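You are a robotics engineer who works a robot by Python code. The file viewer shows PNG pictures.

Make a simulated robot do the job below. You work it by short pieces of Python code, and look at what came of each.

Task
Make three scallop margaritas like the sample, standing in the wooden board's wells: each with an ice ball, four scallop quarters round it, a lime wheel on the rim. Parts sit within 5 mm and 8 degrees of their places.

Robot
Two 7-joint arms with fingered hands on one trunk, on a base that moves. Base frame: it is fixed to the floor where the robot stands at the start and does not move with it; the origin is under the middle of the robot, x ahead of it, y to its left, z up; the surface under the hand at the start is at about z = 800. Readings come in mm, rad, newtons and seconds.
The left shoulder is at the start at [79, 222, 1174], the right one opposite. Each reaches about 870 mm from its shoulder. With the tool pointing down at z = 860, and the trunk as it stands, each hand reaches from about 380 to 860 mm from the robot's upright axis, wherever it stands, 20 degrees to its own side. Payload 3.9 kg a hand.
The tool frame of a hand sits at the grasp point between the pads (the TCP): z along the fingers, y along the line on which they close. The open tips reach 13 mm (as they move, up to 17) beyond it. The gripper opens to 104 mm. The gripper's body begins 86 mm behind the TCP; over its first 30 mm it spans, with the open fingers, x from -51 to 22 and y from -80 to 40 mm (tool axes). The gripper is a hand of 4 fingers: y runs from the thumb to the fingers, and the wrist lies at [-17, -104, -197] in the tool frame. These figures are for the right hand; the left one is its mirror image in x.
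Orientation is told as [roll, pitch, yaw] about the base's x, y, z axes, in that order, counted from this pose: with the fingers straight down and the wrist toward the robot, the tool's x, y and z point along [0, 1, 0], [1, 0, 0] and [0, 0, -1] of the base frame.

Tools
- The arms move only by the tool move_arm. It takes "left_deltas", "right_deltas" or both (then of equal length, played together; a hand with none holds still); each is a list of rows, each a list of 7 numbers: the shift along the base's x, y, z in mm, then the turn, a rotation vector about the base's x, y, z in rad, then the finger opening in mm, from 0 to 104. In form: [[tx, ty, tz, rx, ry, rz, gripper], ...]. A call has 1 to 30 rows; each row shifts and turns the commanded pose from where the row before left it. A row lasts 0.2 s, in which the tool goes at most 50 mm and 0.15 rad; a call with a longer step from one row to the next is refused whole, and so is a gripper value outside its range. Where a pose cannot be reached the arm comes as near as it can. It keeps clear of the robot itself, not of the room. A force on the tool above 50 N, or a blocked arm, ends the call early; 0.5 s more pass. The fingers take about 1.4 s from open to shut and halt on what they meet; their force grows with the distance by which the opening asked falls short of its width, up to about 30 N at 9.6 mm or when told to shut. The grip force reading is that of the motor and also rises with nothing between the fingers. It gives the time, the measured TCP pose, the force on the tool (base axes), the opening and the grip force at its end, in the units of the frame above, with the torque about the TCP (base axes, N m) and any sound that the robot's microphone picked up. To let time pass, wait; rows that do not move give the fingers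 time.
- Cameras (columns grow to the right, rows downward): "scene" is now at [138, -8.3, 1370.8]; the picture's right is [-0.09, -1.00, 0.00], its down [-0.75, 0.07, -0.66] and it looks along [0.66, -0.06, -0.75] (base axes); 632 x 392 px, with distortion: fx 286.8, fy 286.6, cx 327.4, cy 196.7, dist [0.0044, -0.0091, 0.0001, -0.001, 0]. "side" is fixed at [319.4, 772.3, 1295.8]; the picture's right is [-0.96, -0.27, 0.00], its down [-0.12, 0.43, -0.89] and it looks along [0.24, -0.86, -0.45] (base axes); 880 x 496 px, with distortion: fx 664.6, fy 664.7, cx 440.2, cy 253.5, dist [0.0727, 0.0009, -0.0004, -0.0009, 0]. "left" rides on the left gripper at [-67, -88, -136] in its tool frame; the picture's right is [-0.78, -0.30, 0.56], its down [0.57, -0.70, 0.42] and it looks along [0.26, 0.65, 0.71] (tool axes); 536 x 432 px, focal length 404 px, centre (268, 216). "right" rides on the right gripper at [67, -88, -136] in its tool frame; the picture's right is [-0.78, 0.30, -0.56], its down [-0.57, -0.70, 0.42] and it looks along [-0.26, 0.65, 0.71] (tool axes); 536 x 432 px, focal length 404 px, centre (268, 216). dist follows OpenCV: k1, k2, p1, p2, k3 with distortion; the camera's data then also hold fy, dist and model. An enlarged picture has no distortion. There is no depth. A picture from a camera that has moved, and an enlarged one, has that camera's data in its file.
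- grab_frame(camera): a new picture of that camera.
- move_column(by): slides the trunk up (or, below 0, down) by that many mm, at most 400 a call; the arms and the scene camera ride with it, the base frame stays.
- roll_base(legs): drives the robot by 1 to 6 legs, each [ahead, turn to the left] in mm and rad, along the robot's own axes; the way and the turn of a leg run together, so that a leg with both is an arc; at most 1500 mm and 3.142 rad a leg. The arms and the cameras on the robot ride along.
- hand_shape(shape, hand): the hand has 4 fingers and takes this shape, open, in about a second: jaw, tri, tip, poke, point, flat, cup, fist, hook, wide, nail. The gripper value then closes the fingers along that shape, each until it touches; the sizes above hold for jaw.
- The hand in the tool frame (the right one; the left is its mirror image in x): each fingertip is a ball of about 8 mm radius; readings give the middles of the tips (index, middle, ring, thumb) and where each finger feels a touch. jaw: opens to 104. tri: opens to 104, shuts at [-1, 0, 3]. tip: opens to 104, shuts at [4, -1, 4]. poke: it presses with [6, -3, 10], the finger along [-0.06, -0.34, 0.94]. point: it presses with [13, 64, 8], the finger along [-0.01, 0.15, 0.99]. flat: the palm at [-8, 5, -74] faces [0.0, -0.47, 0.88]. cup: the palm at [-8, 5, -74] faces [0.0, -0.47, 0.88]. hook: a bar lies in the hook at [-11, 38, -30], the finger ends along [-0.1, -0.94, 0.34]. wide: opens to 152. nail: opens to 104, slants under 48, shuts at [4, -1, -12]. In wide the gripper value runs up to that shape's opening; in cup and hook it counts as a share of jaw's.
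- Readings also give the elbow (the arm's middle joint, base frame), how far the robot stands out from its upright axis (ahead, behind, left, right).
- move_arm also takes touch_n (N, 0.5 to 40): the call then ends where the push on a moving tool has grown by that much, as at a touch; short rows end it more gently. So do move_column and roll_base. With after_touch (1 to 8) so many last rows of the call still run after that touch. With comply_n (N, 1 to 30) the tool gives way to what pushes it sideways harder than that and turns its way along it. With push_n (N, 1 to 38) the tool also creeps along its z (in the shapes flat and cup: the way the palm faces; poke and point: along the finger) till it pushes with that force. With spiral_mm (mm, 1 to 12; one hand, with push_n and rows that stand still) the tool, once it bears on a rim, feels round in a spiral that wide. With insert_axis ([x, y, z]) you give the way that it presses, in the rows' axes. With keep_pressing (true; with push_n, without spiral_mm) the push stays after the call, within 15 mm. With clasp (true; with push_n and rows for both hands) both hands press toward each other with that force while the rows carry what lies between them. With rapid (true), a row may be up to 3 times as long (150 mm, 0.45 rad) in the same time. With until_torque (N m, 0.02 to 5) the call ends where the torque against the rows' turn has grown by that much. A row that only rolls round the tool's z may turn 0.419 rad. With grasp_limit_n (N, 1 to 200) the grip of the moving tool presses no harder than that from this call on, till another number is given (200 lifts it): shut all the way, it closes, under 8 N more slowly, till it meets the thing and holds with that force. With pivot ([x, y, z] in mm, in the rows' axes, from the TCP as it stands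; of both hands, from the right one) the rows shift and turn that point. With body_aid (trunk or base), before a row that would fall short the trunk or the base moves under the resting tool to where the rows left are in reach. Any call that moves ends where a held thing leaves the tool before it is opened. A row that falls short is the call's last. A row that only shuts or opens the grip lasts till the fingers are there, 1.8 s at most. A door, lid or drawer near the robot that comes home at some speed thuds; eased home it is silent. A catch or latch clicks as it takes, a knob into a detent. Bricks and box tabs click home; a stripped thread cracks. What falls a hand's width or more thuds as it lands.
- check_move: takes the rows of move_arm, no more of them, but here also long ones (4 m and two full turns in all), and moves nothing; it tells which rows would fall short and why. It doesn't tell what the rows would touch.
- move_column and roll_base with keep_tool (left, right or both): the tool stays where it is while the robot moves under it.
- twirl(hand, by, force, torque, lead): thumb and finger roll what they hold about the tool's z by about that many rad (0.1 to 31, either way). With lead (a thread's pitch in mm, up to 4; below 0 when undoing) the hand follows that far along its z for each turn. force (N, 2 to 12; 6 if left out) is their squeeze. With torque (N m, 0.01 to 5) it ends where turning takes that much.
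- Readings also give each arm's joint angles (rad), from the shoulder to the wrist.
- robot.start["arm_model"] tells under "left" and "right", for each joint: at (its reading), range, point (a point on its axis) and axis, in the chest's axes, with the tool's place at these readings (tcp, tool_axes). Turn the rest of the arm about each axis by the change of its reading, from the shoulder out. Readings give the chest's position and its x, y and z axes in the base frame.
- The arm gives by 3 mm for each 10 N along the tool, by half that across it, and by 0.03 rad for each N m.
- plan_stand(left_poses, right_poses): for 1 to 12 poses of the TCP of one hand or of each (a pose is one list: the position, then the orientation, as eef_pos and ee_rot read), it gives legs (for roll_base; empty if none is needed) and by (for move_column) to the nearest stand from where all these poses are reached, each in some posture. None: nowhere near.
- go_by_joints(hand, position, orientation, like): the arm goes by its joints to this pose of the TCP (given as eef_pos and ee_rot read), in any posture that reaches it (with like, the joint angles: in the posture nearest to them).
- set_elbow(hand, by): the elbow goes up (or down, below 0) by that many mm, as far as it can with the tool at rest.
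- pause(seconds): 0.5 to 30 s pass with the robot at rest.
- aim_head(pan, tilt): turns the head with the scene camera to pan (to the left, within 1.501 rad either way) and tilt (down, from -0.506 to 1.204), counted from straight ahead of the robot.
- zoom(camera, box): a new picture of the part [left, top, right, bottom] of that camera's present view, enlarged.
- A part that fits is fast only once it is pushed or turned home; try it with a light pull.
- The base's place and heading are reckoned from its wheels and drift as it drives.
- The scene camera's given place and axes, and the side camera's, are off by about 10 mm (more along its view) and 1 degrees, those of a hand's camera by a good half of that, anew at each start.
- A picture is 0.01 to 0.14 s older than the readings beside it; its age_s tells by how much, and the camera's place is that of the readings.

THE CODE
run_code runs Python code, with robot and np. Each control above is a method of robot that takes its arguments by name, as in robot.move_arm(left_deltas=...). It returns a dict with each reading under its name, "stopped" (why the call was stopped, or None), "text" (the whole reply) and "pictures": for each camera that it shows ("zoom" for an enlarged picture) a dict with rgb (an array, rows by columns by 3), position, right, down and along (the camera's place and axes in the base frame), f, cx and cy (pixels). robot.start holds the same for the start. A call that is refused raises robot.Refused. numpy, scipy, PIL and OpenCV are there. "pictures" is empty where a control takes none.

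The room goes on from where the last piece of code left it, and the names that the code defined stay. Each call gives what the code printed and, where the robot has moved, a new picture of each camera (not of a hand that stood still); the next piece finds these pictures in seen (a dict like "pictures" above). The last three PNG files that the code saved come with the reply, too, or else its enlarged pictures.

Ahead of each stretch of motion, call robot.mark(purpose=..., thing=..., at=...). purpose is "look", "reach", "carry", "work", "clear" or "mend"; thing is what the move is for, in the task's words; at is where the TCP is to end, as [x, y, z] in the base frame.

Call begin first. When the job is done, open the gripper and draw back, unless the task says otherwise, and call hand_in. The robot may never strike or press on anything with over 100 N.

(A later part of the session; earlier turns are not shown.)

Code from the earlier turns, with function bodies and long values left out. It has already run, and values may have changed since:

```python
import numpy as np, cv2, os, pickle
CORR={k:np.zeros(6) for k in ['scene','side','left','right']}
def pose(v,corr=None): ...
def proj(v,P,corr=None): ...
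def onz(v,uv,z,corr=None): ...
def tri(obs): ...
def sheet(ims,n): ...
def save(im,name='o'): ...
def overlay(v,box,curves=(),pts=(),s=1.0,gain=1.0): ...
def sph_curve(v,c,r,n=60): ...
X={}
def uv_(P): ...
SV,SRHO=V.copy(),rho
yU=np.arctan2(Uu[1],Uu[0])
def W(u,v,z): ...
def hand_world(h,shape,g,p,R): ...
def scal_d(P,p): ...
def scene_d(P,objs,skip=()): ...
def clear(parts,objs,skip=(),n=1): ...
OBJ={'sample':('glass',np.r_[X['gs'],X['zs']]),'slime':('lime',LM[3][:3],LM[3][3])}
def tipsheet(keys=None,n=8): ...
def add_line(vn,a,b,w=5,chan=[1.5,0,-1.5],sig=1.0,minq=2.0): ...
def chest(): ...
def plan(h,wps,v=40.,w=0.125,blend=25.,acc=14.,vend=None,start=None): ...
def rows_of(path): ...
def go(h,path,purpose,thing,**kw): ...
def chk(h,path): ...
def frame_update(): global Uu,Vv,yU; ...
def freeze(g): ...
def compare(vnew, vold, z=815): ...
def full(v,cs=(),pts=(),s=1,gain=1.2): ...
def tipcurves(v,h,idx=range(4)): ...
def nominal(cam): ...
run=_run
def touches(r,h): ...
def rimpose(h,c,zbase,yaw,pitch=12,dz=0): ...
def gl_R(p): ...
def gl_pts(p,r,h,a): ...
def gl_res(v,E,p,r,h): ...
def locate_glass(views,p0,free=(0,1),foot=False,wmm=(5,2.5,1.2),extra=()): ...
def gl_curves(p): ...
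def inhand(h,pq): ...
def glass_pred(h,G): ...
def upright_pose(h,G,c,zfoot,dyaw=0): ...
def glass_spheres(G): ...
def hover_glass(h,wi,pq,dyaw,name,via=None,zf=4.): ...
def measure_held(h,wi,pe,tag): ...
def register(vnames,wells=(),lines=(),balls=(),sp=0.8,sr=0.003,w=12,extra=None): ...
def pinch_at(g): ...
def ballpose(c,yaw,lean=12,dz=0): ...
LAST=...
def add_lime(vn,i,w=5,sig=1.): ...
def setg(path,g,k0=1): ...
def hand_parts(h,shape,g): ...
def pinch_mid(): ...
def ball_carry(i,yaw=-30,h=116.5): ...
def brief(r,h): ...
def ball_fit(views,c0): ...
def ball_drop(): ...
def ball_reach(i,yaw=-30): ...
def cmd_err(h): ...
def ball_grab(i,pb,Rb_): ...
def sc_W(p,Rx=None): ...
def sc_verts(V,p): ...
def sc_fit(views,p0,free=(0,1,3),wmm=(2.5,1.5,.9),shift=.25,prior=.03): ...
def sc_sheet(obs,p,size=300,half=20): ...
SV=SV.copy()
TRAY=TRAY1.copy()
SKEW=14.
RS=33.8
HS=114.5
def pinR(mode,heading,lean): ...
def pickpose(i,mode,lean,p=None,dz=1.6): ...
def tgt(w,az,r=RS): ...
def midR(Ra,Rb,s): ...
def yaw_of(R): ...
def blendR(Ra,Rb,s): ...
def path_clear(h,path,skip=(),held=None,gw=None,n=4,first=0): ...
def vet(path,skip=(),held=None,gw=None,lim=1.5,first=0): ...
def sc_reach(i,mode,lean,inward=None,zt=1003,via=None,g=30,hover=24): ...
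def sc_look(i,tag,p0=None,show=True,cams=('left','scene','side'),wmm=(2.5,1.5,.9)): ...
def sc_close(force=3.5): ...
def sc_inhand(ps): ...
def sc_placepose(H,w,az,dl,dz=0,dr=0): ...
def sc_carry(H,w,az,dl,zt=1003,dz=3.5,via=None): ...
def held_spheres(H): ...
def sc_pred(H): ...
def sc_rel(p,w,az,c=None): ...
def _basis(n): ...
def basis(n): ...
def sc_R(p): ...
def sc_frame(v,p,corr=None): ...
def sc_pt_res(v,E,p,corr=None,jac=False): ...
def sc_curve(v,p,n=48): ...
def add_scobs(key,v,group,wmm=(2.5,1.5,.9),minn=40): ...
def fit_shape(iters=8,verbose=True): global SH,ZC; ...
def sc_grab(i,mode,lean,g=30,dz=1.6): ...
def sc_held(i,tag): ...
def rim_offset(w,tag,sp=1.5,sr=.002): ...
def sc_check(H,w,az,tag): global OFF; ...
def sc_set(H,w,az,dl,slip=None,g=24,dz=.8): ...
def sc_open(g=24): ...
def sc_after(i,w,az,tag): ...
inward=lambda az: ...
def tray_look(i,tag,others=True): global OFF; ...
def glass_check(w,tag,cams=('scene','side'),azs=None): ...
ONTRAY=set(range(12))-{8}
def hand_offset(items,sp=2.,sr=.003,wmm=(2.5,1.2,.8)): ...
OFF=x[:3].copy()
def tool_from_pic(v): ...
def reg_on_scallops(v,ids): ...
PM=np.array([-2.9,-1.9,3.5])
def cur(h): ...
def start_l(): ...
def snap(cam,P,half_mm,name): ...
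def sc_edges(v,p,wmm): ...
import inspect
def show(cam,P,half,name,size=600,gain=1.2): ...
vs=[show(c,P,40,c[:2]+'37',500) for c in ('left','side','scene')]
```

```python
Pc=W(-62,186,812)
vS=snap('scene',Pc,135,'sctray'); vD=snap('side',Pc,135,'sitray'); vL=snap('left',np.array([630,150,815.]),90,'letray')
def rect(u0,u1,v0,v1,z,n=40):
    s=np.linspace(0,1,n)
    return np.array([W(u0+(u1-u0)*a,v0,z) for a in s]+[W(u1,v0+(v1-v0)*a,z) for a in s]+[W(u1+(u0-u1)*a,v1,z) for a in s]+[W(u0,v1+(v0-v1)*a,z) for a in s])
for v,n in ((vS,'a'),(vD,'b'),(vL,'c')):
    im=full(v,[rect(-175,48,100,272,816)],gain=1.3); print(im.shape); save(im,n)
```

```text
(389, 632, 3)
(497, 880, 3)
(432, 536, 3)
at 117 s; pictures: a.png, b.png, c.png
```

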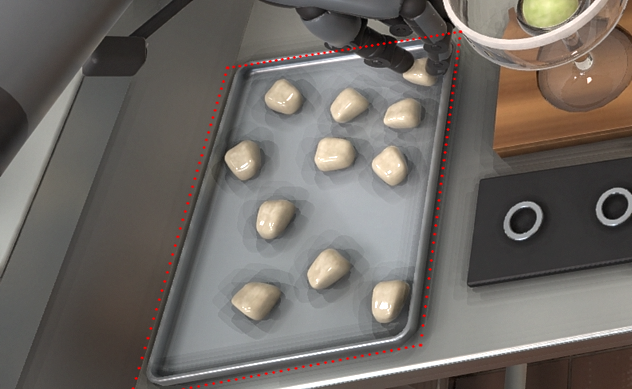

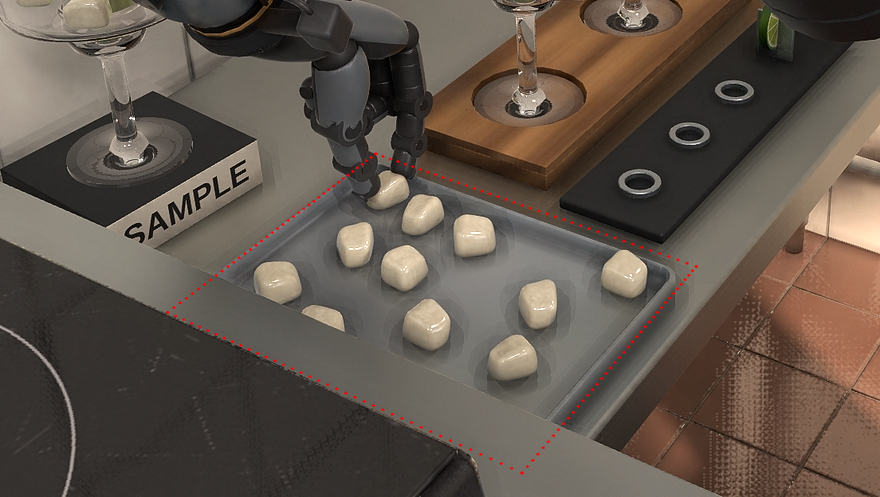

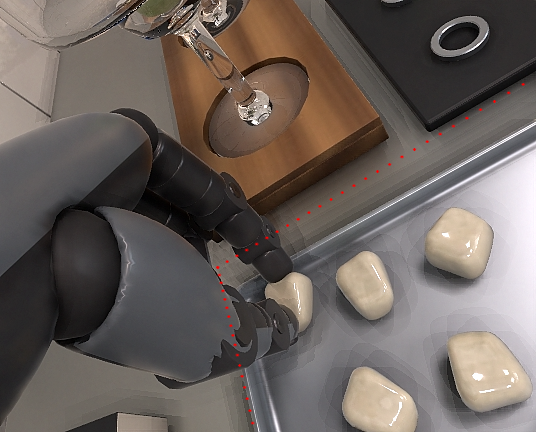

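```python
TV={}
ims=[]
for nm,P in (('nr',W(-160,115,812)),('nl',W(-165,262,812)),('fl',W(38,262,812))):
    for cam in ('scene','side'):
        if cam=='side' and nm!='nr': continue
        v=snap(cam,P,30,cam[:2]+'t'+nm); TV[nm,cam]=v; ims.append(full(v,gain=1.4)); print(nm,cam,v['rgb'].shape)
save(np.hstack([ims[0],cv2.resize(ims[1],None,fx=1,fy=1)[:ims[0].shape[0]]]) if False else sheet(ims[:2],2),'a'); save(sheet(ims[2:],2),'b')
```

```text
nr scene (389, 632, 3)
nr side (497, 880, 3)
nl scene (389, 632, 3)
fl scene (389, 632, 3)
at 117 s; pictures: a.png, b.png
```

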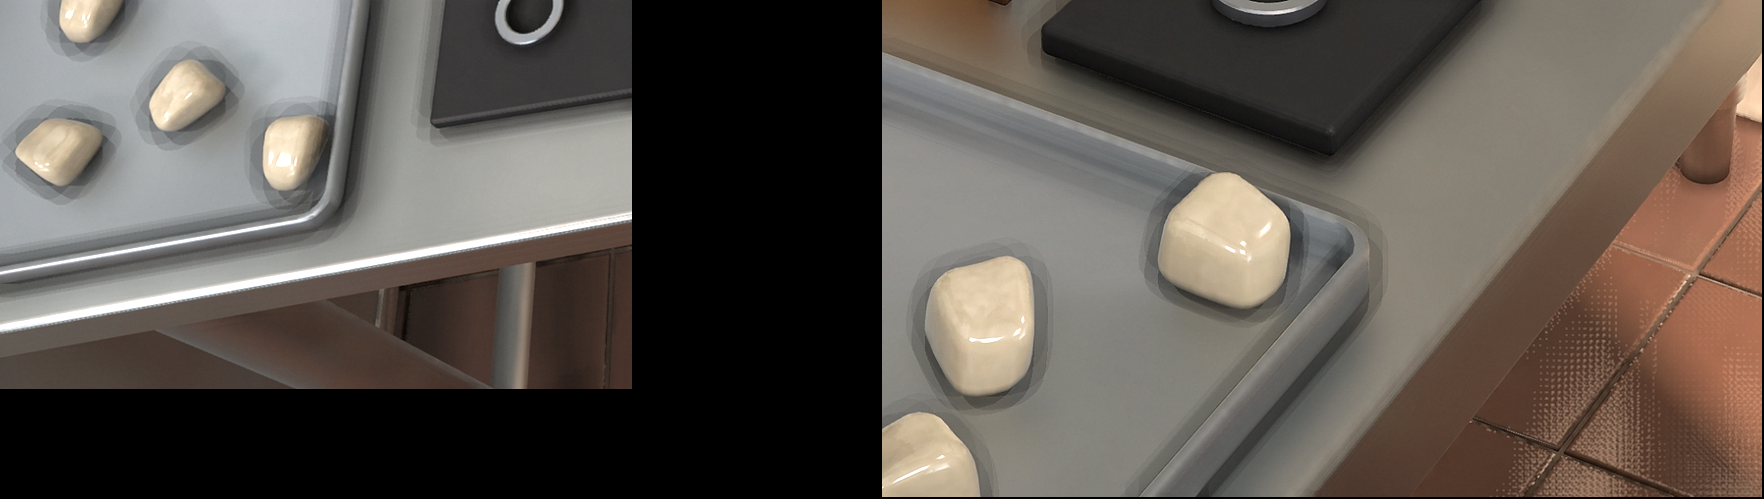

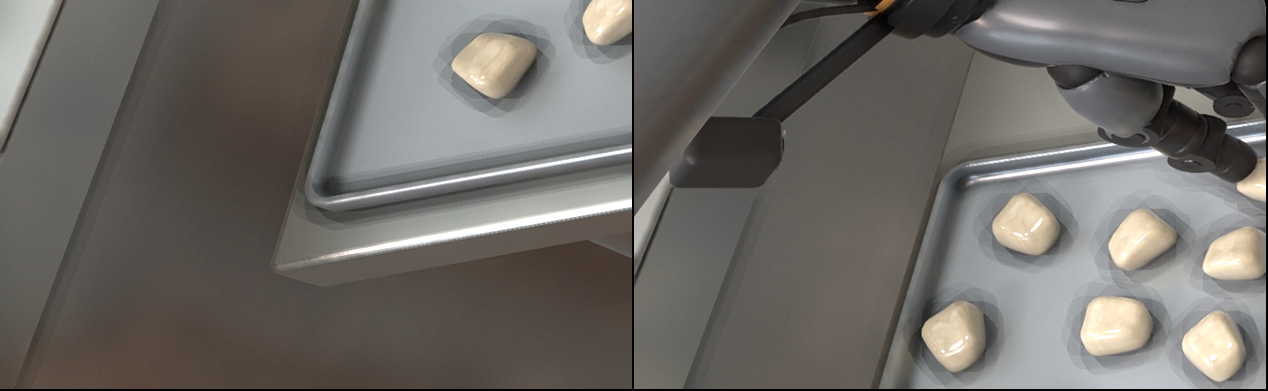

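```python
P=tri([(TV['nr','scene'],(323,208)),(TV['nr','side'],(479,232))]); print(P,uv_(P))
for z in (811,813,815):
    print(z,'right rim side',uv_(onz(TV['nr','side'],[(20,62),(250,147),(450,216)],z)).round(1).tolist(),'scene',uv_(onz(TV['nr','scene'],[(360,10),(348,100),(337,180)],z)).round(1).tolist())
    print('   near rim side',uv_(onz(TV['nr','side'],[(460,282),(290,470)],z)).round(1).tolist(),'scene',uv_(onz(TV['nr','scene'],[(290,220),(20,268)],z)).round(1).tolist(),uv_(onz(TV['nl','scene'],[(340,197),(600,156)],z)).round(1).tolist())
    print('   left',uv_(onz(TV['nl','scene'],[(313,175),(362,10)],z)).round(1).tolist(),uv_(onz(TV['fl','scene'],[(309,185),(262,370)],z)).round(1).tolist(),'far',uv_(onz(TV['fl','scene'],[(335,165),(440,150),(620,126)],z)).round(1).tolist())
```

```text
[461.65 169.69 815.67] [-166.17  110.07]
811 right rim side [[-54.2, 102.8], [-110.4, 103.8], [-155.8, 103.2]] scene [[-94.7, 108.2], [-128.2, 108.1], [-156.3, 108.3]]
   near rim side [[-167.1, 119.9], [-165.6, 181.3]] scene [[-167.1, 123.2], [-166.5, 216.0]] [[-165.3, 256.0], [-167.7, 165.5]]
   left [[-156.0, 268.0], [-98.5, 267.4]] [[43.5, 266.3], [-37.8, 264.0]] far [[51.4, 257.6], [50.8, 213.9], [48.8, 137.8]]
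813 right rim side [[-55.8, 105.1], [-111.8, 106.0], [-157.0, 105.5]] scene [[-95.5, 107.3], [-129.0, 107.3], [-156.9, 107.4]]
   near rim side [[-168.2, 122.1], [-166.8, 183.2]] scene [[-167.7, 122.3], [-167.1, 214.9]] [[-165.9, 254.7], [-168.3, 164.5]]
   left [[-156.6, 266.7], [-99.3, 266.0]] [[42.3, 265.0], [-38.8, 262.7]] far [[50.2, 256.3], [49.5, 212.8], [47.6, 136.9]]
815 right rim side [[-57.4, 107.4], [-113.2, 108.3], [-158.2, 107.7]] scene [[-96.3, 106.5], [-129.7, 106.5], [-157.5, 106.6]]
   near rim side [[-169.4, 124.3], [-167.9, 185.2]] scene [[-168.3, 121.4], [-167.7, 213.7]] [[-166.5, 253.4], [-168.9, 163.5]]
   left [[-157.3, 265.3], [-100.1, 264.7]] [[41.1, 263.7], [-39.8, 261.4]] far [[48.9, 255.0], [48.3, 211.6], [46.3, 135.9]]
at 117 s; pictures: none, as the robot has not moved
```

```python
src='''
_scene_d0=scene_d if '_scene_d0' not in globals() else _scene_d0
RIM=(-168,47.5,107,263.5,812.2,2.4)
def rim_d(P):
    Q=uv_(P); u0,u1,v0,v1,z,r=RIM; c=np.array([(u0+u1)/2,(v0+v1)/2]); h=np.array([(u1-u0)/2,(v1-v0)/2])-5
    d=np.abs(Q-c)-h; s=np.linalg.norm(np.maximum(d,0),axis=1)+np.minimum(d.max(1),0)-5
    return np.hypot(s,np.maximum(P[:,2]-z,0))-r
def scene_d(P,objs,skip=()):
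    D=_scene_d0(P,objs,skip)
    if 'rim' not in skip: D['rim']=rim_d(P)
    return D
'''
open('lib11.py','w').write(src); exec(src)
p,R=cur('left')
robot.mark(purpose='mend',thing='scallop quarter',at=[float(x) for x in p+[0,0,25]])
r=run('left',[[0,0,7,0,0,0,30],[0,0,8,0,0,0,30],[0,0,10,0,0,0,30]]); touches(r,'left')
v=snap('left',TRAY[0][:3]-OFF,30,'le38'); v['rd']=LAST
p0=TRAY[0]-np.r_[OFF,0]
ps,q,obs=sc_fit([v],p0,shift=.01,wmm=(6,4,2.5,1.3,.8),prior=.03); print(ps-p0,np.degrees(ps[3]),q)
ims=sc_sheet(obs,ps,500,25)
for cam in ('side','scene'):
    v2=snap(cam,TRAY[0][:3],24,cam[:2]+'38'); p2,q2,o2=sc_fit([v2],ps+np.r_[OFF,0],shift=.01,wmm=(4,2.5,1.3,.8)); print(cam,p2-TRAY[0],np.degrees(p2[3]),q2); ims+=sc_sheet(o2,p2,500,25)
save(np.hstack([i[:498,:498] for i in ims]),'a')
```

```text
t 117.8  | pos [652.4, 141.6, 844.2] rot [  -3.8    1.  -101.2] F [-0.1, -0.3, -0.2] w 29.4 gf 0.0 q [ 0.37  0.81 -0.37  1.35  1.51 -1.39 -1.33]
   tips [[-9.3, 22.1, 4.4], [11.6, -3.0, -45.8], [28.8, -6.3, -53.3], [-0.8, -23.8, 2.8]] []
[ 0.79 -3.23  0.    0.01] 65.53427965833444 (86, [90])
side [-0.71 -3.66  0.   -0.02] 63.790281479783665 (98, [100])
scene [-0.3  -3.81  0.    0.  ] 65.05515848052413 (72, [73])
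at 118 s; pictures: scene, left, side, a.png
```

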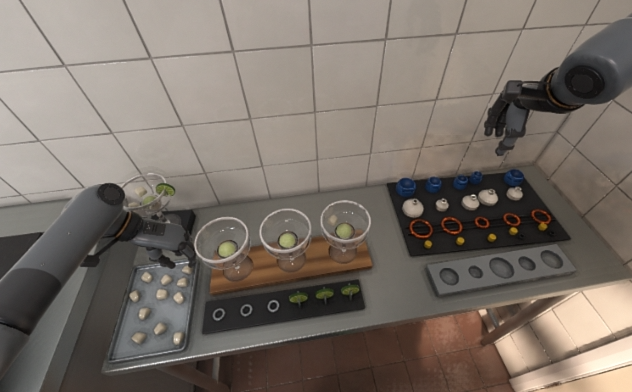

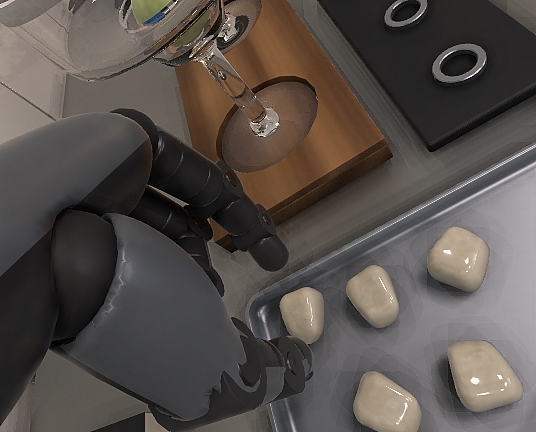

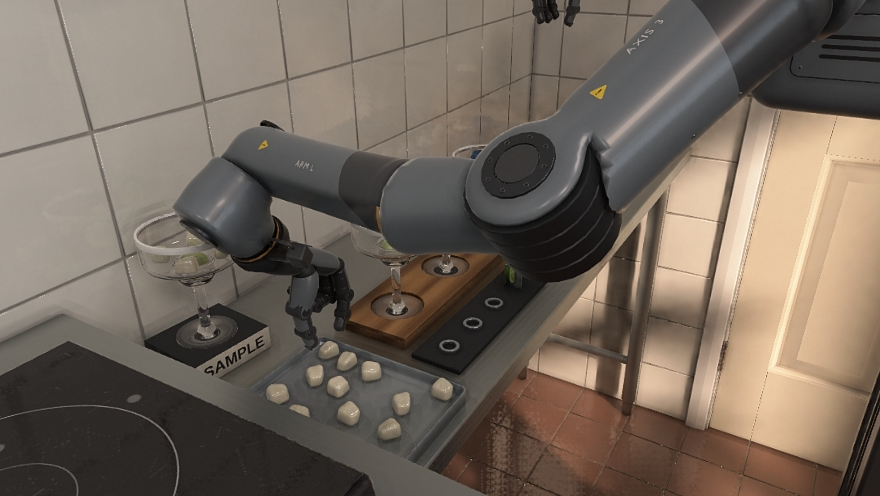

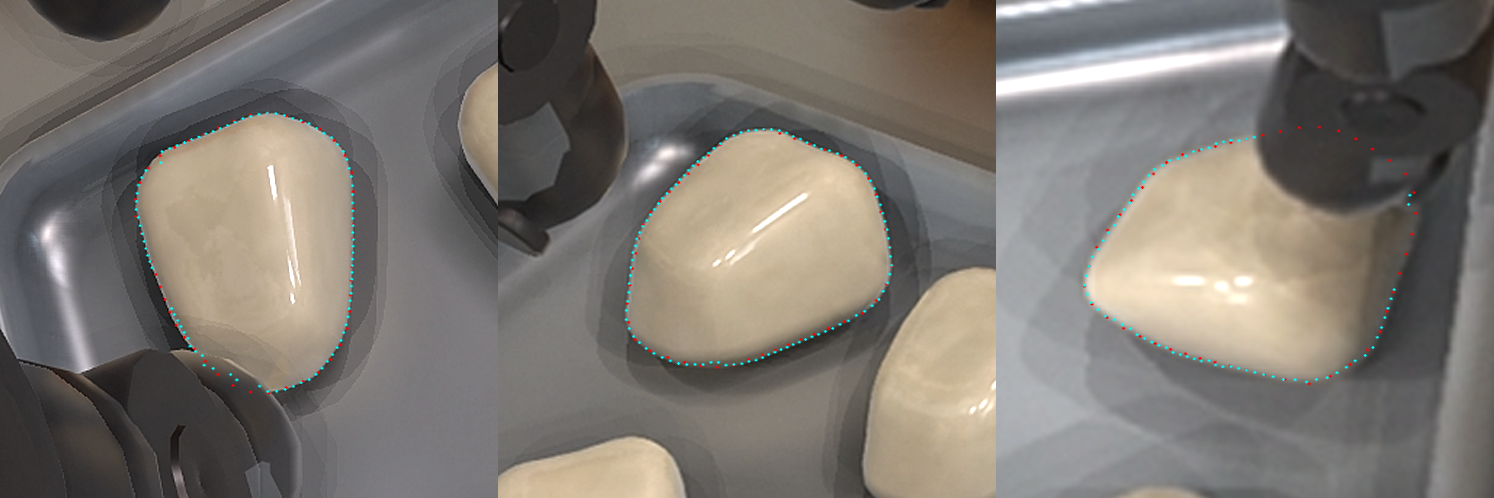

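```python
TRAY[0][:2]+=[-0.3,-3.7]; TRAY[0][3]=np.radians(65); OBJ['s0']=('scal',TRAY[0])
ok,ims=tray_look(0,'38'); print(ok)
TIP30=np.array([[-9.3,22.1,4.4],[-0.8,-23.8,2.8]])
def tips_at(g): 
    return TIP30+np.array([[.09,-.5,0],[0,.5,0]])*(30-g)
def rake_wps(i,mode,lean,g=30,dz=1.6,m=1.3,hover=24):
    ps=TRAY[i]; pp,Rp=pickpose(i,mode,lean,ps,dz); hd=np.array([np.cos(ps[3]),np.sin(ps[3]),0]); T=tips_at(g)@Rp.T
    S=np.linspace(-16,16,129); S=S[np.argsort(np.abs(S))]; out=[]
    for h in (hover,12,8.5,6,3,0):
        for s in S:
            if (rim_d(pp+T+hd*s+[0,0,h])-8).min()>=m: break
        out.append((h,s,(scal_d(pp+T+hd*s+[0,0,h],ps)-8).round(1)))
    return pp,Rp,hd,out
for i,mode,lean in [(0,'I',4),(11,'I',15),(5,'I',15),(9,'O',18),(1,'I',10),(10,'I',15),(6,'I',1),(2,'I',10),(7,'I',15),(3,'I',15),(4,'O',18)]:
    pp,Rp,hd,out=rake_wps(i,mode,lean); print(i,[(h,s,d.tolist()) for h,s,d in out[1:]])
```

```text
hand offset [-5.38  0.23  3.08] sd [0.11 0.14 0.26] [([-0.3, -0.3], 1.1, 82), ([-0.1, 0.2], -0.9, 98), ([0.1, -0.1], -0.6, 99), ([0.1, 0.0], -0.6, 73)]
False
0 [(12, np.float64(0.0), [7.4, 5.6]), (8.5, np.float64(0.0), [6.1, 3.8]), (6, np.float64(-4.25), [9.7, -1.1]), (3, np.float64(-7.0), [12.2, -4.6]), (0, np.float64(-8.25), [13.5, -6.1])]
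11 [(12, np.float64(0.0), [7.4, 6.0]), (8.5, np.float64(0.0), [6.1, 4.1]), (6, np.float64(-1.5), [7.0, 1.7]), (3, np.float64(-7.0), [12.2, -4.5]), (0, np.float64(-9.25), [14.5, -7.1])]
5 [(12, np.float64(0.0), [7.4, 6.0]), (8.5, np.float64(0.0), [6.1, 4.1]), (6, np.float64(0.0), [5.5, 3.1]), (3, np.float64(0.0), [5.2, 2.4]), (0, np.float64(0.0), [5.2, 2.2])]
9 [(12, np.float64(0.0), [7.3, 4.9]), (8.5, np.float64(0.0), [6.0, 3.3]), (6, np.float64(0.0), [5.5, 2.6]), (3, np.float64(0.0), [5.2, 2.2]), (0, np.float64(0.0), [5.2, 2.2])]
1 [(12, np.float64(0.0), [7.4, 5.8]), (8.5, np.float64(0.0), [6.1, 4.0]), (6, np.float64(4.25), [1.3, 7.1]), (3, np.float64(7.0), [-1.8, 9.3]), (0, np.float64(8.25), [-3.0, 10.4])]
10 [(12, np.float64(0.0), [7.4, 6.0]), (8.5, np.float64(0.0), [6.1, 4.1]), (6, np.float64(0.0), [5.5, 3.1]), (3, np.float64(0.0), [5.2, 2.4]), (0, np.float64(0.0), [5.2, 2.2])]
6 [(12, np.float64(0.0), [7.4, 5.5]), (8.5, np.float64(0.0), [6.1, 3.8]), (6, np.float64(0.0), [5.5, 2.9]), (3, np.float64(0.0), [5.2, 2.3]), (0, np.float64(0.25), [5.0, 2.4])]
2 [(12, np.float64(0.0), [7.4, 5.8]), (8.5, np.float64(0.0), [6.1, 4.0]), (6, np.float64(0.0), [5.5, 3.0]), (3, np.float64(0.0), [5.2, 2.3]), (0, np.float64(0.0), [5.2, 2.2])]
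7 [(12, np.float64(0.0), [7.4, 6.0]), (8.5, np.float64(0.0), [6.1, 4.1]), (6, np.float64(0.0), [5.5, 3.1]), (3, np.float64(0.0), [5.2, 2.4]), (0, np.float64(0.0), [5.2, 2.2])]
3 [(12, np.float64(0.0), [7.4, 6.0]), (8.5, np.float64(0.0), [6.1, 4.1]), (6, np.float64(0.0), [5.5, 3.1]), (3, np.float64(0.0), [5.2, 2.4]), (0, np.float64(0.0), [5.2, 2.2])]
4 [(12, np.float64(0.0), [7.3, 4.9]), (8.5, np.float64(0.0), [6.0, 3.3]), (6, np.float64(0.0), [5.5, 2.6]), (3, np.float64(0.0), [5.2, 2.2]), (0, np.float64(0.0), [5.2, 2.2])]
at 118 s; pictures: 399_zoom.png, 400_zoom.png, 401_zoom.png
```

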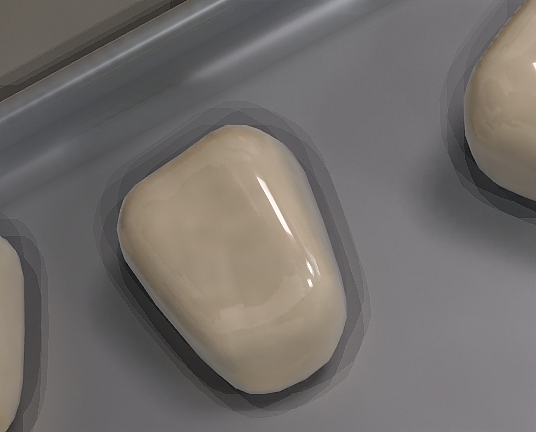

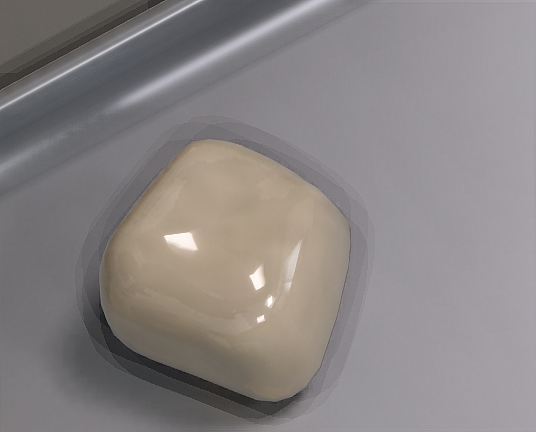

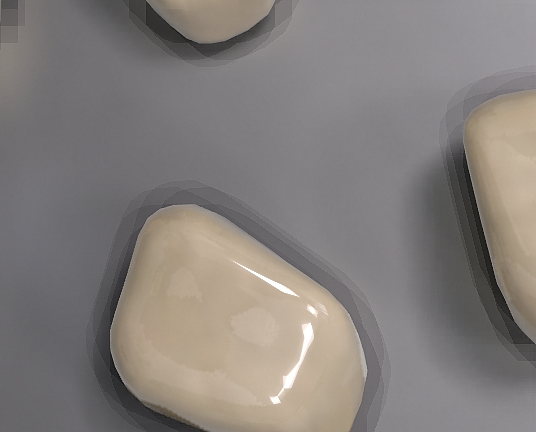

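```python
p,R=cur('left'); print(p,LAST['left_eef_pos'],np.array(LAST['left_fingertips']))
T=np.array(LAST['left_fingertips'])[[0,3]]@R.T+p
ims=[]
for cam in ('side','scene'):
    v=snap(cam,T.mean(0)+[0,0,5],35,cam[:2]+'38t'); 
    cs=[np.vstack([sph_curve(v,t,8,30) for t in T]),np.vstack([sph_curve(v,t+OFF,8,30) for t in T])]
    c=proj(v,T.mean(0)+[0,0,5]); h=42*v['f']/np.linalg.norm(T.mean(0)-pose(v)[0])
    ims.append(overlay(v,(c[0]-h,c[1]-h*.75,c[0]+h,c[1]+h*.75),cs,s=450/h,gain=1.8))
save(sheet(ims,2),'a')
v=snap('left',T.mean(0),38,'le38t'); save(full(v,[np.vstack([sph_curve(v,t,8,30) for t in T])],s=1.6,gain=1.8),'b')
print(CORR['left'], RS, HS)
```

```text
[654.12 142.69 843.79] [652.4, 141.6, 844.2] [[ -9.3  22.1   4.4]
 [ 11.6  -3.  -45.8]
 [ 28.8  -6.3 -53.3]
 [ -0.8 -23.8   2.8]]
[-2.4  -2.6   5.57 -0.01  0.   -0.  ] 33.8 114.5
at 118 s; pictures: a.png, b.png
```

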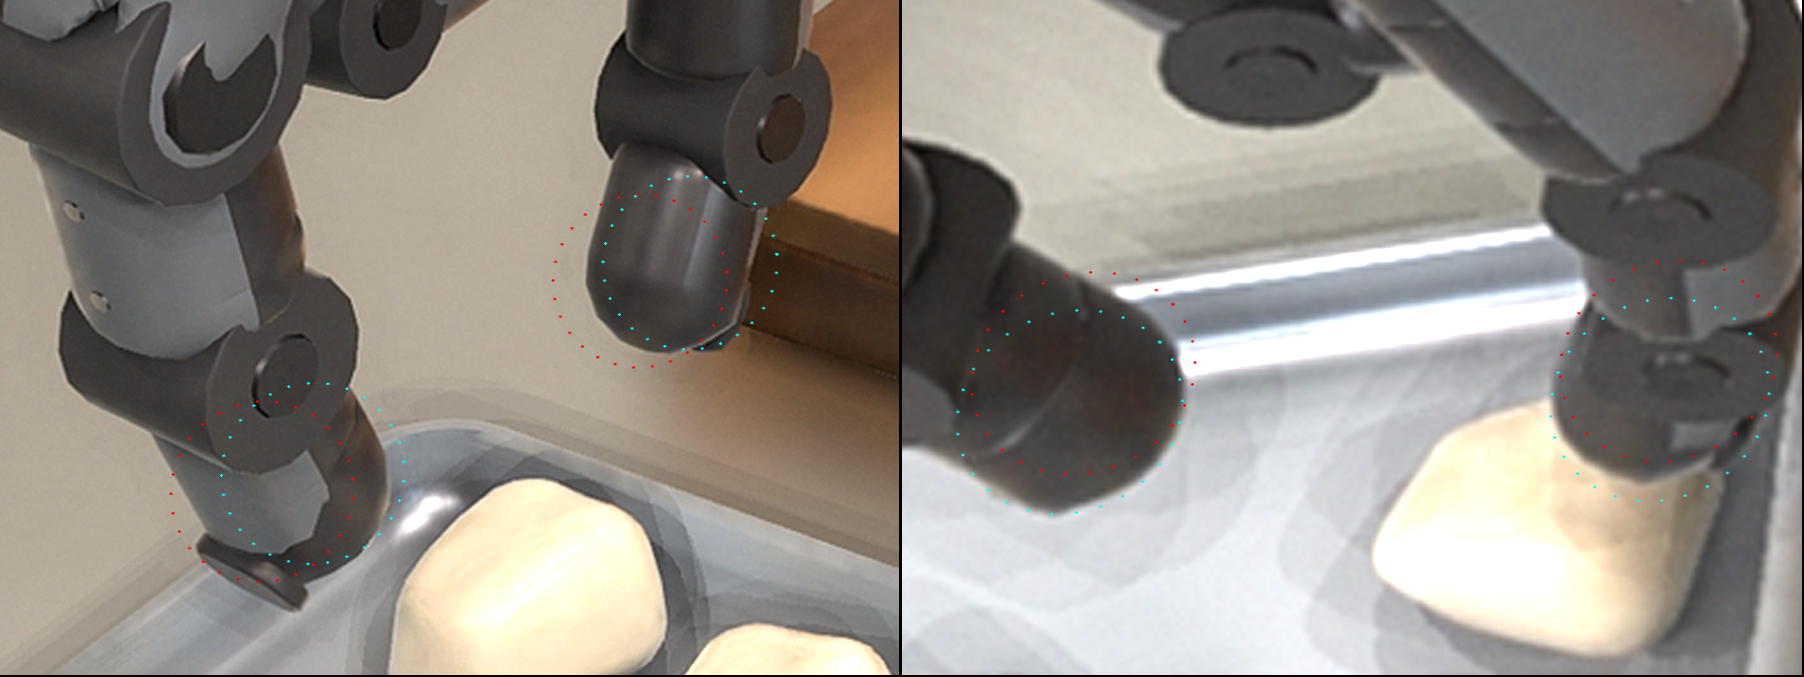

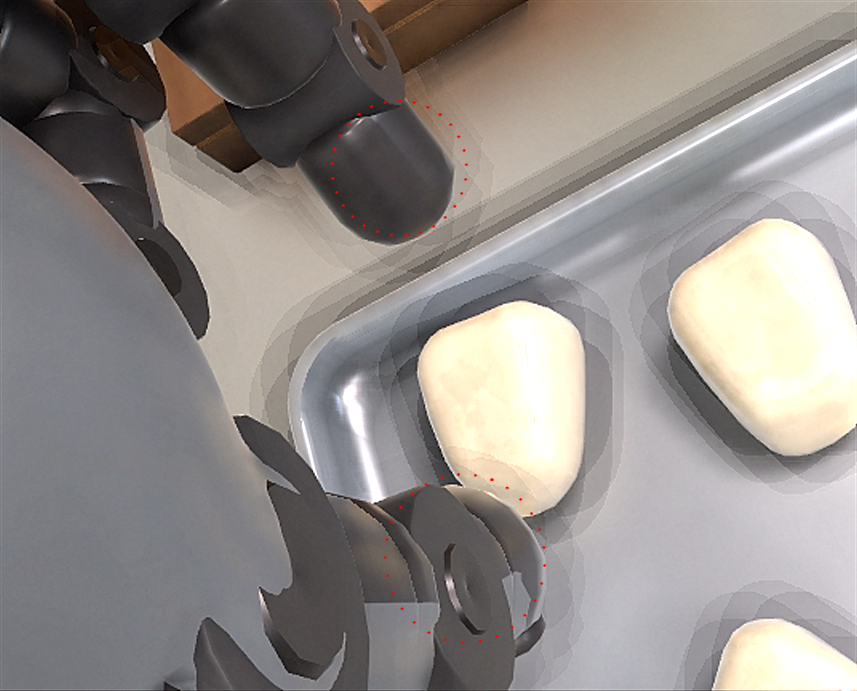

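```python
src='''
TIP30=np.array([[-9.3,22.1,4.4],[-0.8,-23.8,2.8]])
def tips_at(g): return TIP30+np.array([[.09,-.5,0],[0,.5,0]])*(30-g)
def tip_spheres(g):
    T=tips_at(g); return np.vstack([np.c_[T,[8,8]],np.c_[T+[[0,5,6.3],[0,-5,6.3]],[1.7,1.7]]])
def rake_wps(i,mode,lean,g=30,dz=1.6,m=.8,hs=(14,10,8,6,3,0)):
    ps=TRAY[i]; pp,Rp=pickpose(i,mode,lean,ps,dz); hd=np.array([np.cos(ps[3]),np.sin(ps[3]),0]); S4=tip_spheres(g); T=S4[:,:3]@Rp.T
    d=rim_d(pp+T[:2]); sg=np.sign((T[np.argmax(d)]-T[np.argmin(d)])@hd); out=[]; s=0
    for h in hs:
        while (rim_d(pp+T+hd*s*sg+[0,0,h])-S4[:,3]).min()<m and s<18: s+=.25
        out.append((h,s*sg,(scal_d(pp+T[:2]+hd*s*sg+[0,0,h],ps)-8).round(1).tolist()))
    return pp,Rp,hd,out
def sc_rake(i,mode,lean,g=30,dz=1.6,do=True):
    pp,Rp,hd,out=rake_wps(i,mode,lean,g,dz); print('  ',out)
    sF=out[-1][1]; k=[j for j,o in enumerate(out) if abs(o[1])>0]
    wps=[(pp-OFF+hd*s+[0,0,h],Rp,g) for h,s,_ in out if h<=10]
    path=setg(plan('left',wps,v=5,acc=4,blend=3,start=start_l()),g)
    sp=TRAY[i].copy(); sp[:3]+=hd*sF
    if do:
        r=go('left',path,'reach','scallop quarter',touch_n=5)
    return path,sp
'''
open('lib12.py','w').write(src); exec(src)
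OFF=np.array([-4.7,0.1,2.2])
for i,mode,lean in [(11,'I',15),(1,'I',10),(6,'I',1)]: print(i,rake_wps(i,mode,lean)[3])
path,sp=sc_rake(0,'I',4,do=False); print(np.array(rows_of(path)).round(2),sp)
print(path_clear('left',[(p+OFF,R,g) for p,R,g in path],['s0','rim'],n=6))
```

```text
11 [(14, np.float64(-0.0), [8.4, 7.2]), (10, np.float64(-0.0), [6.6, 4.9]), (8, np.float64(-0.0), [6.0, 3.9]), (6, np.float64(-0.0), [5.5, 3.1]), (3, np.float64(-8.25), [13.5, -5.7]), (0, np.float64(-9.0), [14.2, -6.8])]
1 [(14, np.float64(0.0), [8.3, 7.1]), (10, np.float64(0.0), [6.6, 4.7]), (8, np.float64(0.0), [5.9, 3.8]), (6, np.float64(6.0), [-0.4, 8.8]), (3, np.float64(6.75), [-1.5, 9.0]), (0, np.float64(7.75), [-2.5, 9.9])]
6 [(14, np.float64(0.0), [8.3, 6.7]), (10, np.float64(0.0), [6.6, 4.5]), (8, np.float64(0.0), [5.9, 3.6]), (6, np.float64(0.0), [5.5, 2.9]), (3, np.float64(0.0), [5.2, 2.3]), (0, np.float64(0.0), [5.2, 2.2])]
   [(14, np.float64(0.0), [8.3, 6.8]), (10, np.float64(0.0), [6.6, 4.5]), (8, np.float64(0.0), [5.9, 3.6]), (6, np.float64(12.75), [-6.7, 15.3]), (3, np.float64(13.5), [-8.3, 15.7]), (0, np.float64(14.5), [-9.3, 16.7])]
[[ 0.04 -0.58 -2.57  0.    0.    0.   30.  ]
 [ 0.08 -1.03 -4.59  0.    0.    0.   30.  ]
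 [ 0.08 -1.03 -4.59  0.    0.    0.   30.  ]
 [ 0.07 -0.99 -4.6   0.    0.    0.   30.  ]
 [ 1.01  2.03 -2.67  0.    0.    0.   30.  ]
 [ 1.97  4.22 -0.73  0.    0.    0.   30.  ]
 [ 1.96  4.21 -0.74  0.    0.    0.   30.  ]
 [ 0.85  1.83 -3.65  0.    0.    0.   30.  ]
 [ 0.35  0.75 -2.5   0.    0.    0.   30.  ]] [653.12 154.71 814.46   1.13]
[(1.6, 'tray', 'index', 8), (5.9, 's3', 'thumb', 8), (7.1, 'table', 'index', 8), (12.6, 'sample', 'palm', 8), (17.4, 's1', 'index', 8), (26.3, 'board', 'index', 3)]
at 118 s; pictures: none, as the robot has not moved
```

```python
src='''
def sc_rake(i,mode,lean,g=30,dz=1.6,m=.7,do=True):
    pp,Rp,hd,out=rake_wps(i,mode,lean,g,dz,m); sF=out[-1][1]; S4=tip_spheres(g); T=S4[:,:3]@Rp.T; prof=[]
    for s in np.linspace(0,sF,15):
        h=12
        while h>0 and (rim_d(pp+T+hd*s+[0,0,h-.25])-S4[:,3]).min()>=m-.05: h-=.25
        prof.append((s,h,(scal_d(pp+T[:2]+hd*s+[0,0,h],TRAY[i])-8).min()))
    k=max([0]+[j for j,o in enumerate(prof) if o[2]>1]); prof=prof[k:]
    hh=np.maximum.accumulate(np.array([o[1] for o in prof])[::-1])[::-1]
    pts=[(o[0],h) for o,h in zip(prof,hh)]; pts=[pts[0]]+[b for a,b in zip(pts[:-1],pts[1:]) if True]; print('  rake',np.round(pts,1).tolist())
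    wps=[(pp-OFF+hd*s+[0,0,h],Rp,g) for s,h in pts]
    path=setg(plan('left',wps,v=4.9,acc=4,blend=2,start=start_l()),g)
    sp=TRAY[i].copy(); sp[:3]+=hd*sF
    if do: go('left',path,'reach','scallop quarter',touch_n=5)
    return path,sp
'''
open('lib12.py','a').write(src); exec(src)
path,sp=sc_rake(0,'I',4,do=False); print(np.array(rows_of(path))[:,:3].round(2))
r=go('left',path,'mend','scallop quarter',touch_n=5); touches(r,'left')
P=sp[:3]
vs=[show(c,P,32,c[:2]+'39',420,1.4) for c in ('left','side','scene')]
save(np.hstack([i for _,i in vs]),'a')
```

```text
rake [[5.2, 8.2], [6.2, 8.2], [7.3, 8.2], [8.3, 8.2], [9.3, 8.2], [10.4, 7.8], [11.4, 7.2], [12.4, 6.2], [13.5, 2.2], [14.5, 0.0]]
[[ 0.35  0.14 -2.62]
 [ 0.61  0.24 -4.59]
 [ 0.61  0.24 -4.59]
 [ 0.61  0.24 -4.59]
 [ 1.36  2.44 -2.04]
 [ 1.77  3.8  -1.53]
 [ 0.62  1.34 -4.3 ]
 [ 0.46  0.98 -2.42]]
t 119.7  | pos [660.3, 152.0, 816.3] rot [  -3.8    0.9 -101.1] F [0.9, -0.2, -0.2] w 29.4 gf 0.0 q [ 0.41  0.77 -0.39  1.21  1.51 -1.38 -1.43]
   miss [ 0.1 -0.2 -0.1] [-0.1 -0.  -0.1]
   tips [[-9.3, 22.1, 4.4], [11.6, -3.0, -45.8], [28.8, -6.3, -53.3], [-0.8, -23.8, 2.8]] []
at 120 s; pictures: scene, left, side, a.png
```

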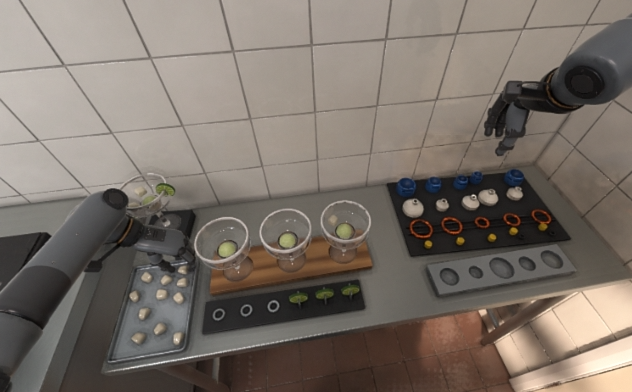

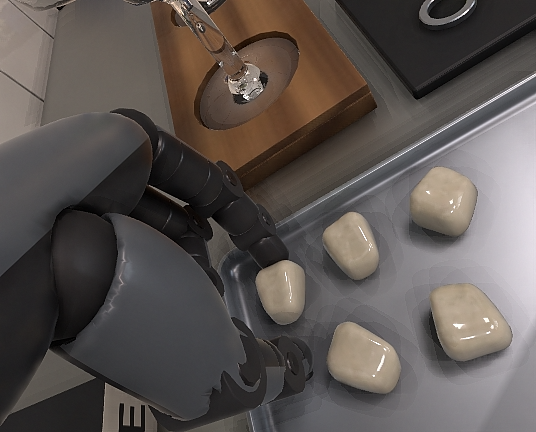

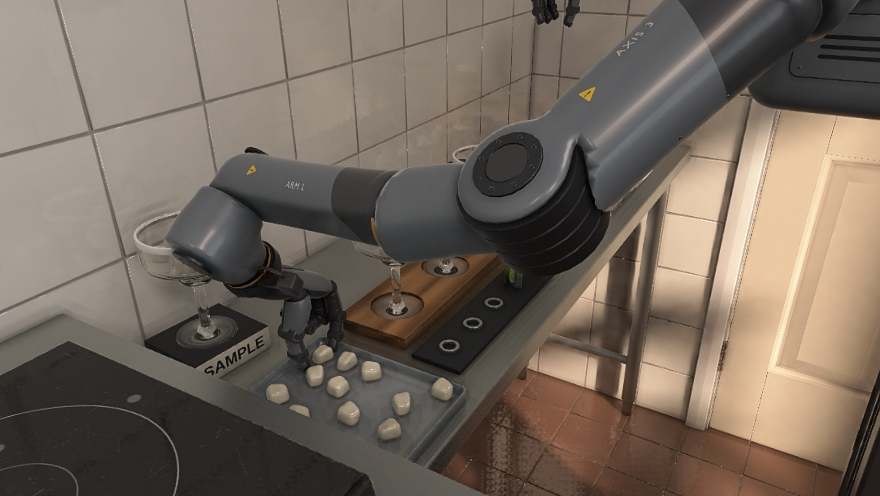

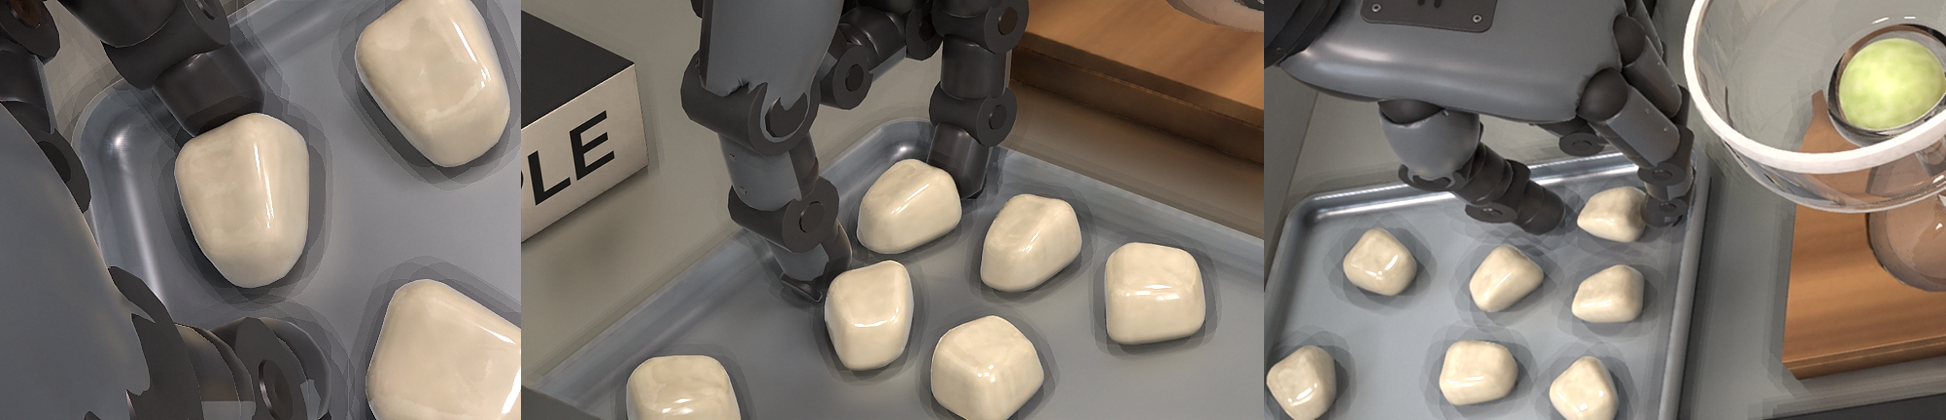

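```python
TRAY[0]=sp.copy()
robot.mark(purpose='reach',thing='scallop quarter',at=[float(x) for x in cur('left')[0]])
sc_close()
H,ph,q,ims=sc_held(0,'40'); save(np.hstack([i[:398,:398] for i in ims]),'a')
def sample_check(tag,cams=('scene','side')):
    zs=X['zs'][0]; vs=[snap(c,np.r_[X['gs'],zs+122],62,c[:2]+'gs'+tag) for c in cams]
    pg,n,m=locate_glass(vs,np.r_[X['gs'],zs+145.3,0,0],wmm=(3,1.5,1)); print('  sample shift',pg[:2]-X['gs'],n,m); return [full(v,gl_curves(pg)[:1]) for v in vs]
ims=sample_check('40'); save(sheet(ims,2),'b')
```

```text
t 121.0  | pos [660.2, 152.3, 816.2] rot [  -3.7    0.9 -101.3] F [-0.4, 0.0, 1.2] w 19.1 gf 3.4 q [ 0.41  0.77 -0.39  1.21  1.51 -1.38 -1.43]
   tips [[-8.7, 17.2, 4.5], [11.3, -2.7, -49.6], [30.2, -6.5, -58.0], [0.2, -16.6, 2.9]] ['left_touch: [[-6.4, 10.6, 5.3], -, -, [-3.5, -10.7, 4.9]]']
  moved by [-2.18 -1.12] turned -0.1 (56, [58]) | free fit [-2.31 -0.7   0.8 ] 0.2 [ 1.7 -1.2]
  in hand [-4.69 -0.23  5.07]
   side [0.39 1.57] 2.5 (66, [69])
   scene [0.9  1.48] 0.2 (63, [66])
  sample shift [0.56 0.3 ] 201 225
at 121 s; pictures: scene, left, side, a.png, b.png
```

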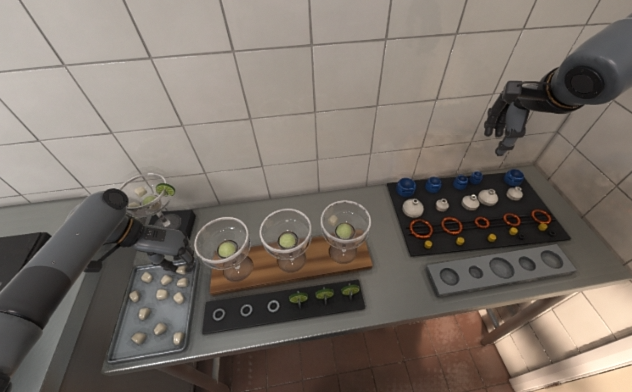

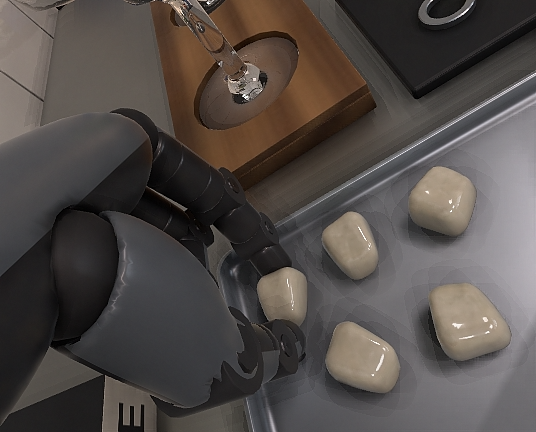

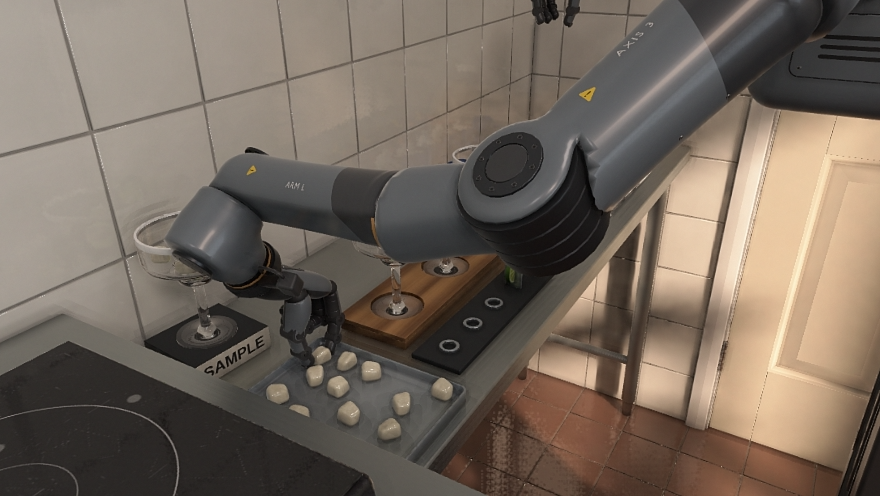

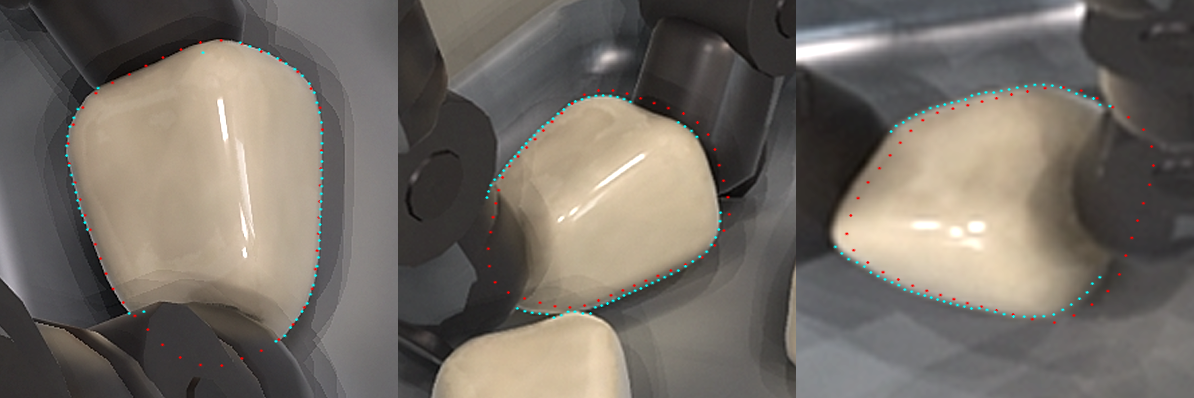

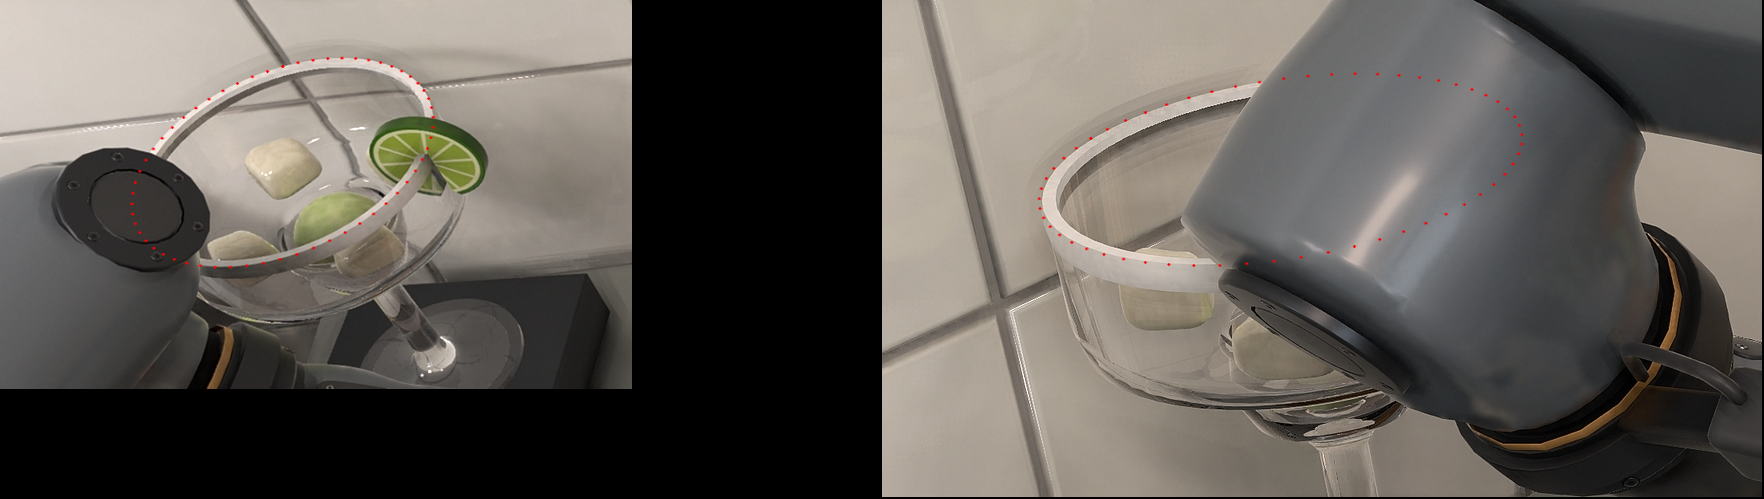

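```python
H=(H[0]+np.array([-.2,-.3,-.5]),H[1])
def place_clear(H,w,az,dls,i):
    for dl in dls:
        pp,Rp=sc_placepose(H,w,az,dl,.8)
        print('  dl',dl,'yaw',yaw_of(Rp).round(),[clear(hand_world('left','tip',g,pp,Rp),OBJ,['s%d'%i],3) for g in (19,24)])
place_clear(H,2,118,(6,9,12,15,18),0)
```

```text
dl 6 yaw -140.0 [[(0.4, 'g2', 'thumb'), (11.2, 's8', 'thumb'), (14.2, 'ball2', 'index')], [(-0.4, 'g2', 'thumb'), (11.4, 's8', 'thumb'), (15.1, 'ball2', 'index')]]
  dl 9 yaw -140.0 [[(1.7, 'g2', 'thumb'), (10.4, 's8', 'thumb'), (13.9, 'ball2', 'index')], [(0.9, 'g2', 'thumb'), (10.5, 's8', 'thumb'), (14.9, 'ball2', 'index')]]
  dl 12 yaw -140.0 [[(2.6, 'g2', 'index'), (9.5, 's8', 'thumb'), (13.6, 'ball2', 'index')], [(2.2, 'g2', 'thumb'), (9.7, 's8', 'thumb'), (14.6, 'ball2', 'index')]]
  dl 15 yaw -140.0 [[(2.7, 'g2', 'index'), (8.7, 's8', 'thumb'), (13.3, 'ball2', 'thumb')], [(2.6, 'g2', 'index'), (8.8, 's8', 'thumb'), (14.3, 'ball2', 'index')]]
  dl 18 yaw -140.0 [[(2.8, 'g2', 'index'), (7.9, 's8', 'thumb'), (13.0, 'ball2', 'thumb')], [(2.7, 'g2', 'index'), (8.0, 's8', 'thumb'), (14.0, 'ball2', 'index')]]
at 121 s; pictures: none, as the robot has not moved
```

```python
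dl=14; w,az,i=2,118,0
ONTRAY.discard(0)
path=sc_carry(H,w,az,dl); vet(path,['s0','tray','table','rim'],held_spheres(H),gw=19)
go('left',path,'carry','scallop quarter')
pt,slip,q=sc_check(H,w,az,'41')
```

```text
rows 19 [(2.8, 'g2', 'held', 18), (4.0, 'g2', 'thumb', 18), (7.5, 'ball2', 'held', 18), (8.4, 'sample', 'palm', 0), (10.0, 's8', 'thumb', 18)] every row is in reach
t 125.2  | pos [518.0, -219.1, 933.8] rot [ -17.4    3.9 -139.4] F [-0.2, -0.5, -0.1] w 19.1 gf 3.6 q [ 1.08  0.19 -0.97  1.04  1.63 -1.59 -1.09]
   miss [-0.1 -0.  -0.3] [-0.2  0.2  0.6]
  hand offset from rim [-2.71  0.28  0.05] 68 75
  slip [ 0.23 -0.04  0.34] [-0.1  1.2 -1.1] (69, [71])
  predicted: radial 33.2 tangential 2.4 h 118.3 heading err 0.6 roll [13.9  0.3]
at 125 s; pictures: scene, left, side, a.png
```

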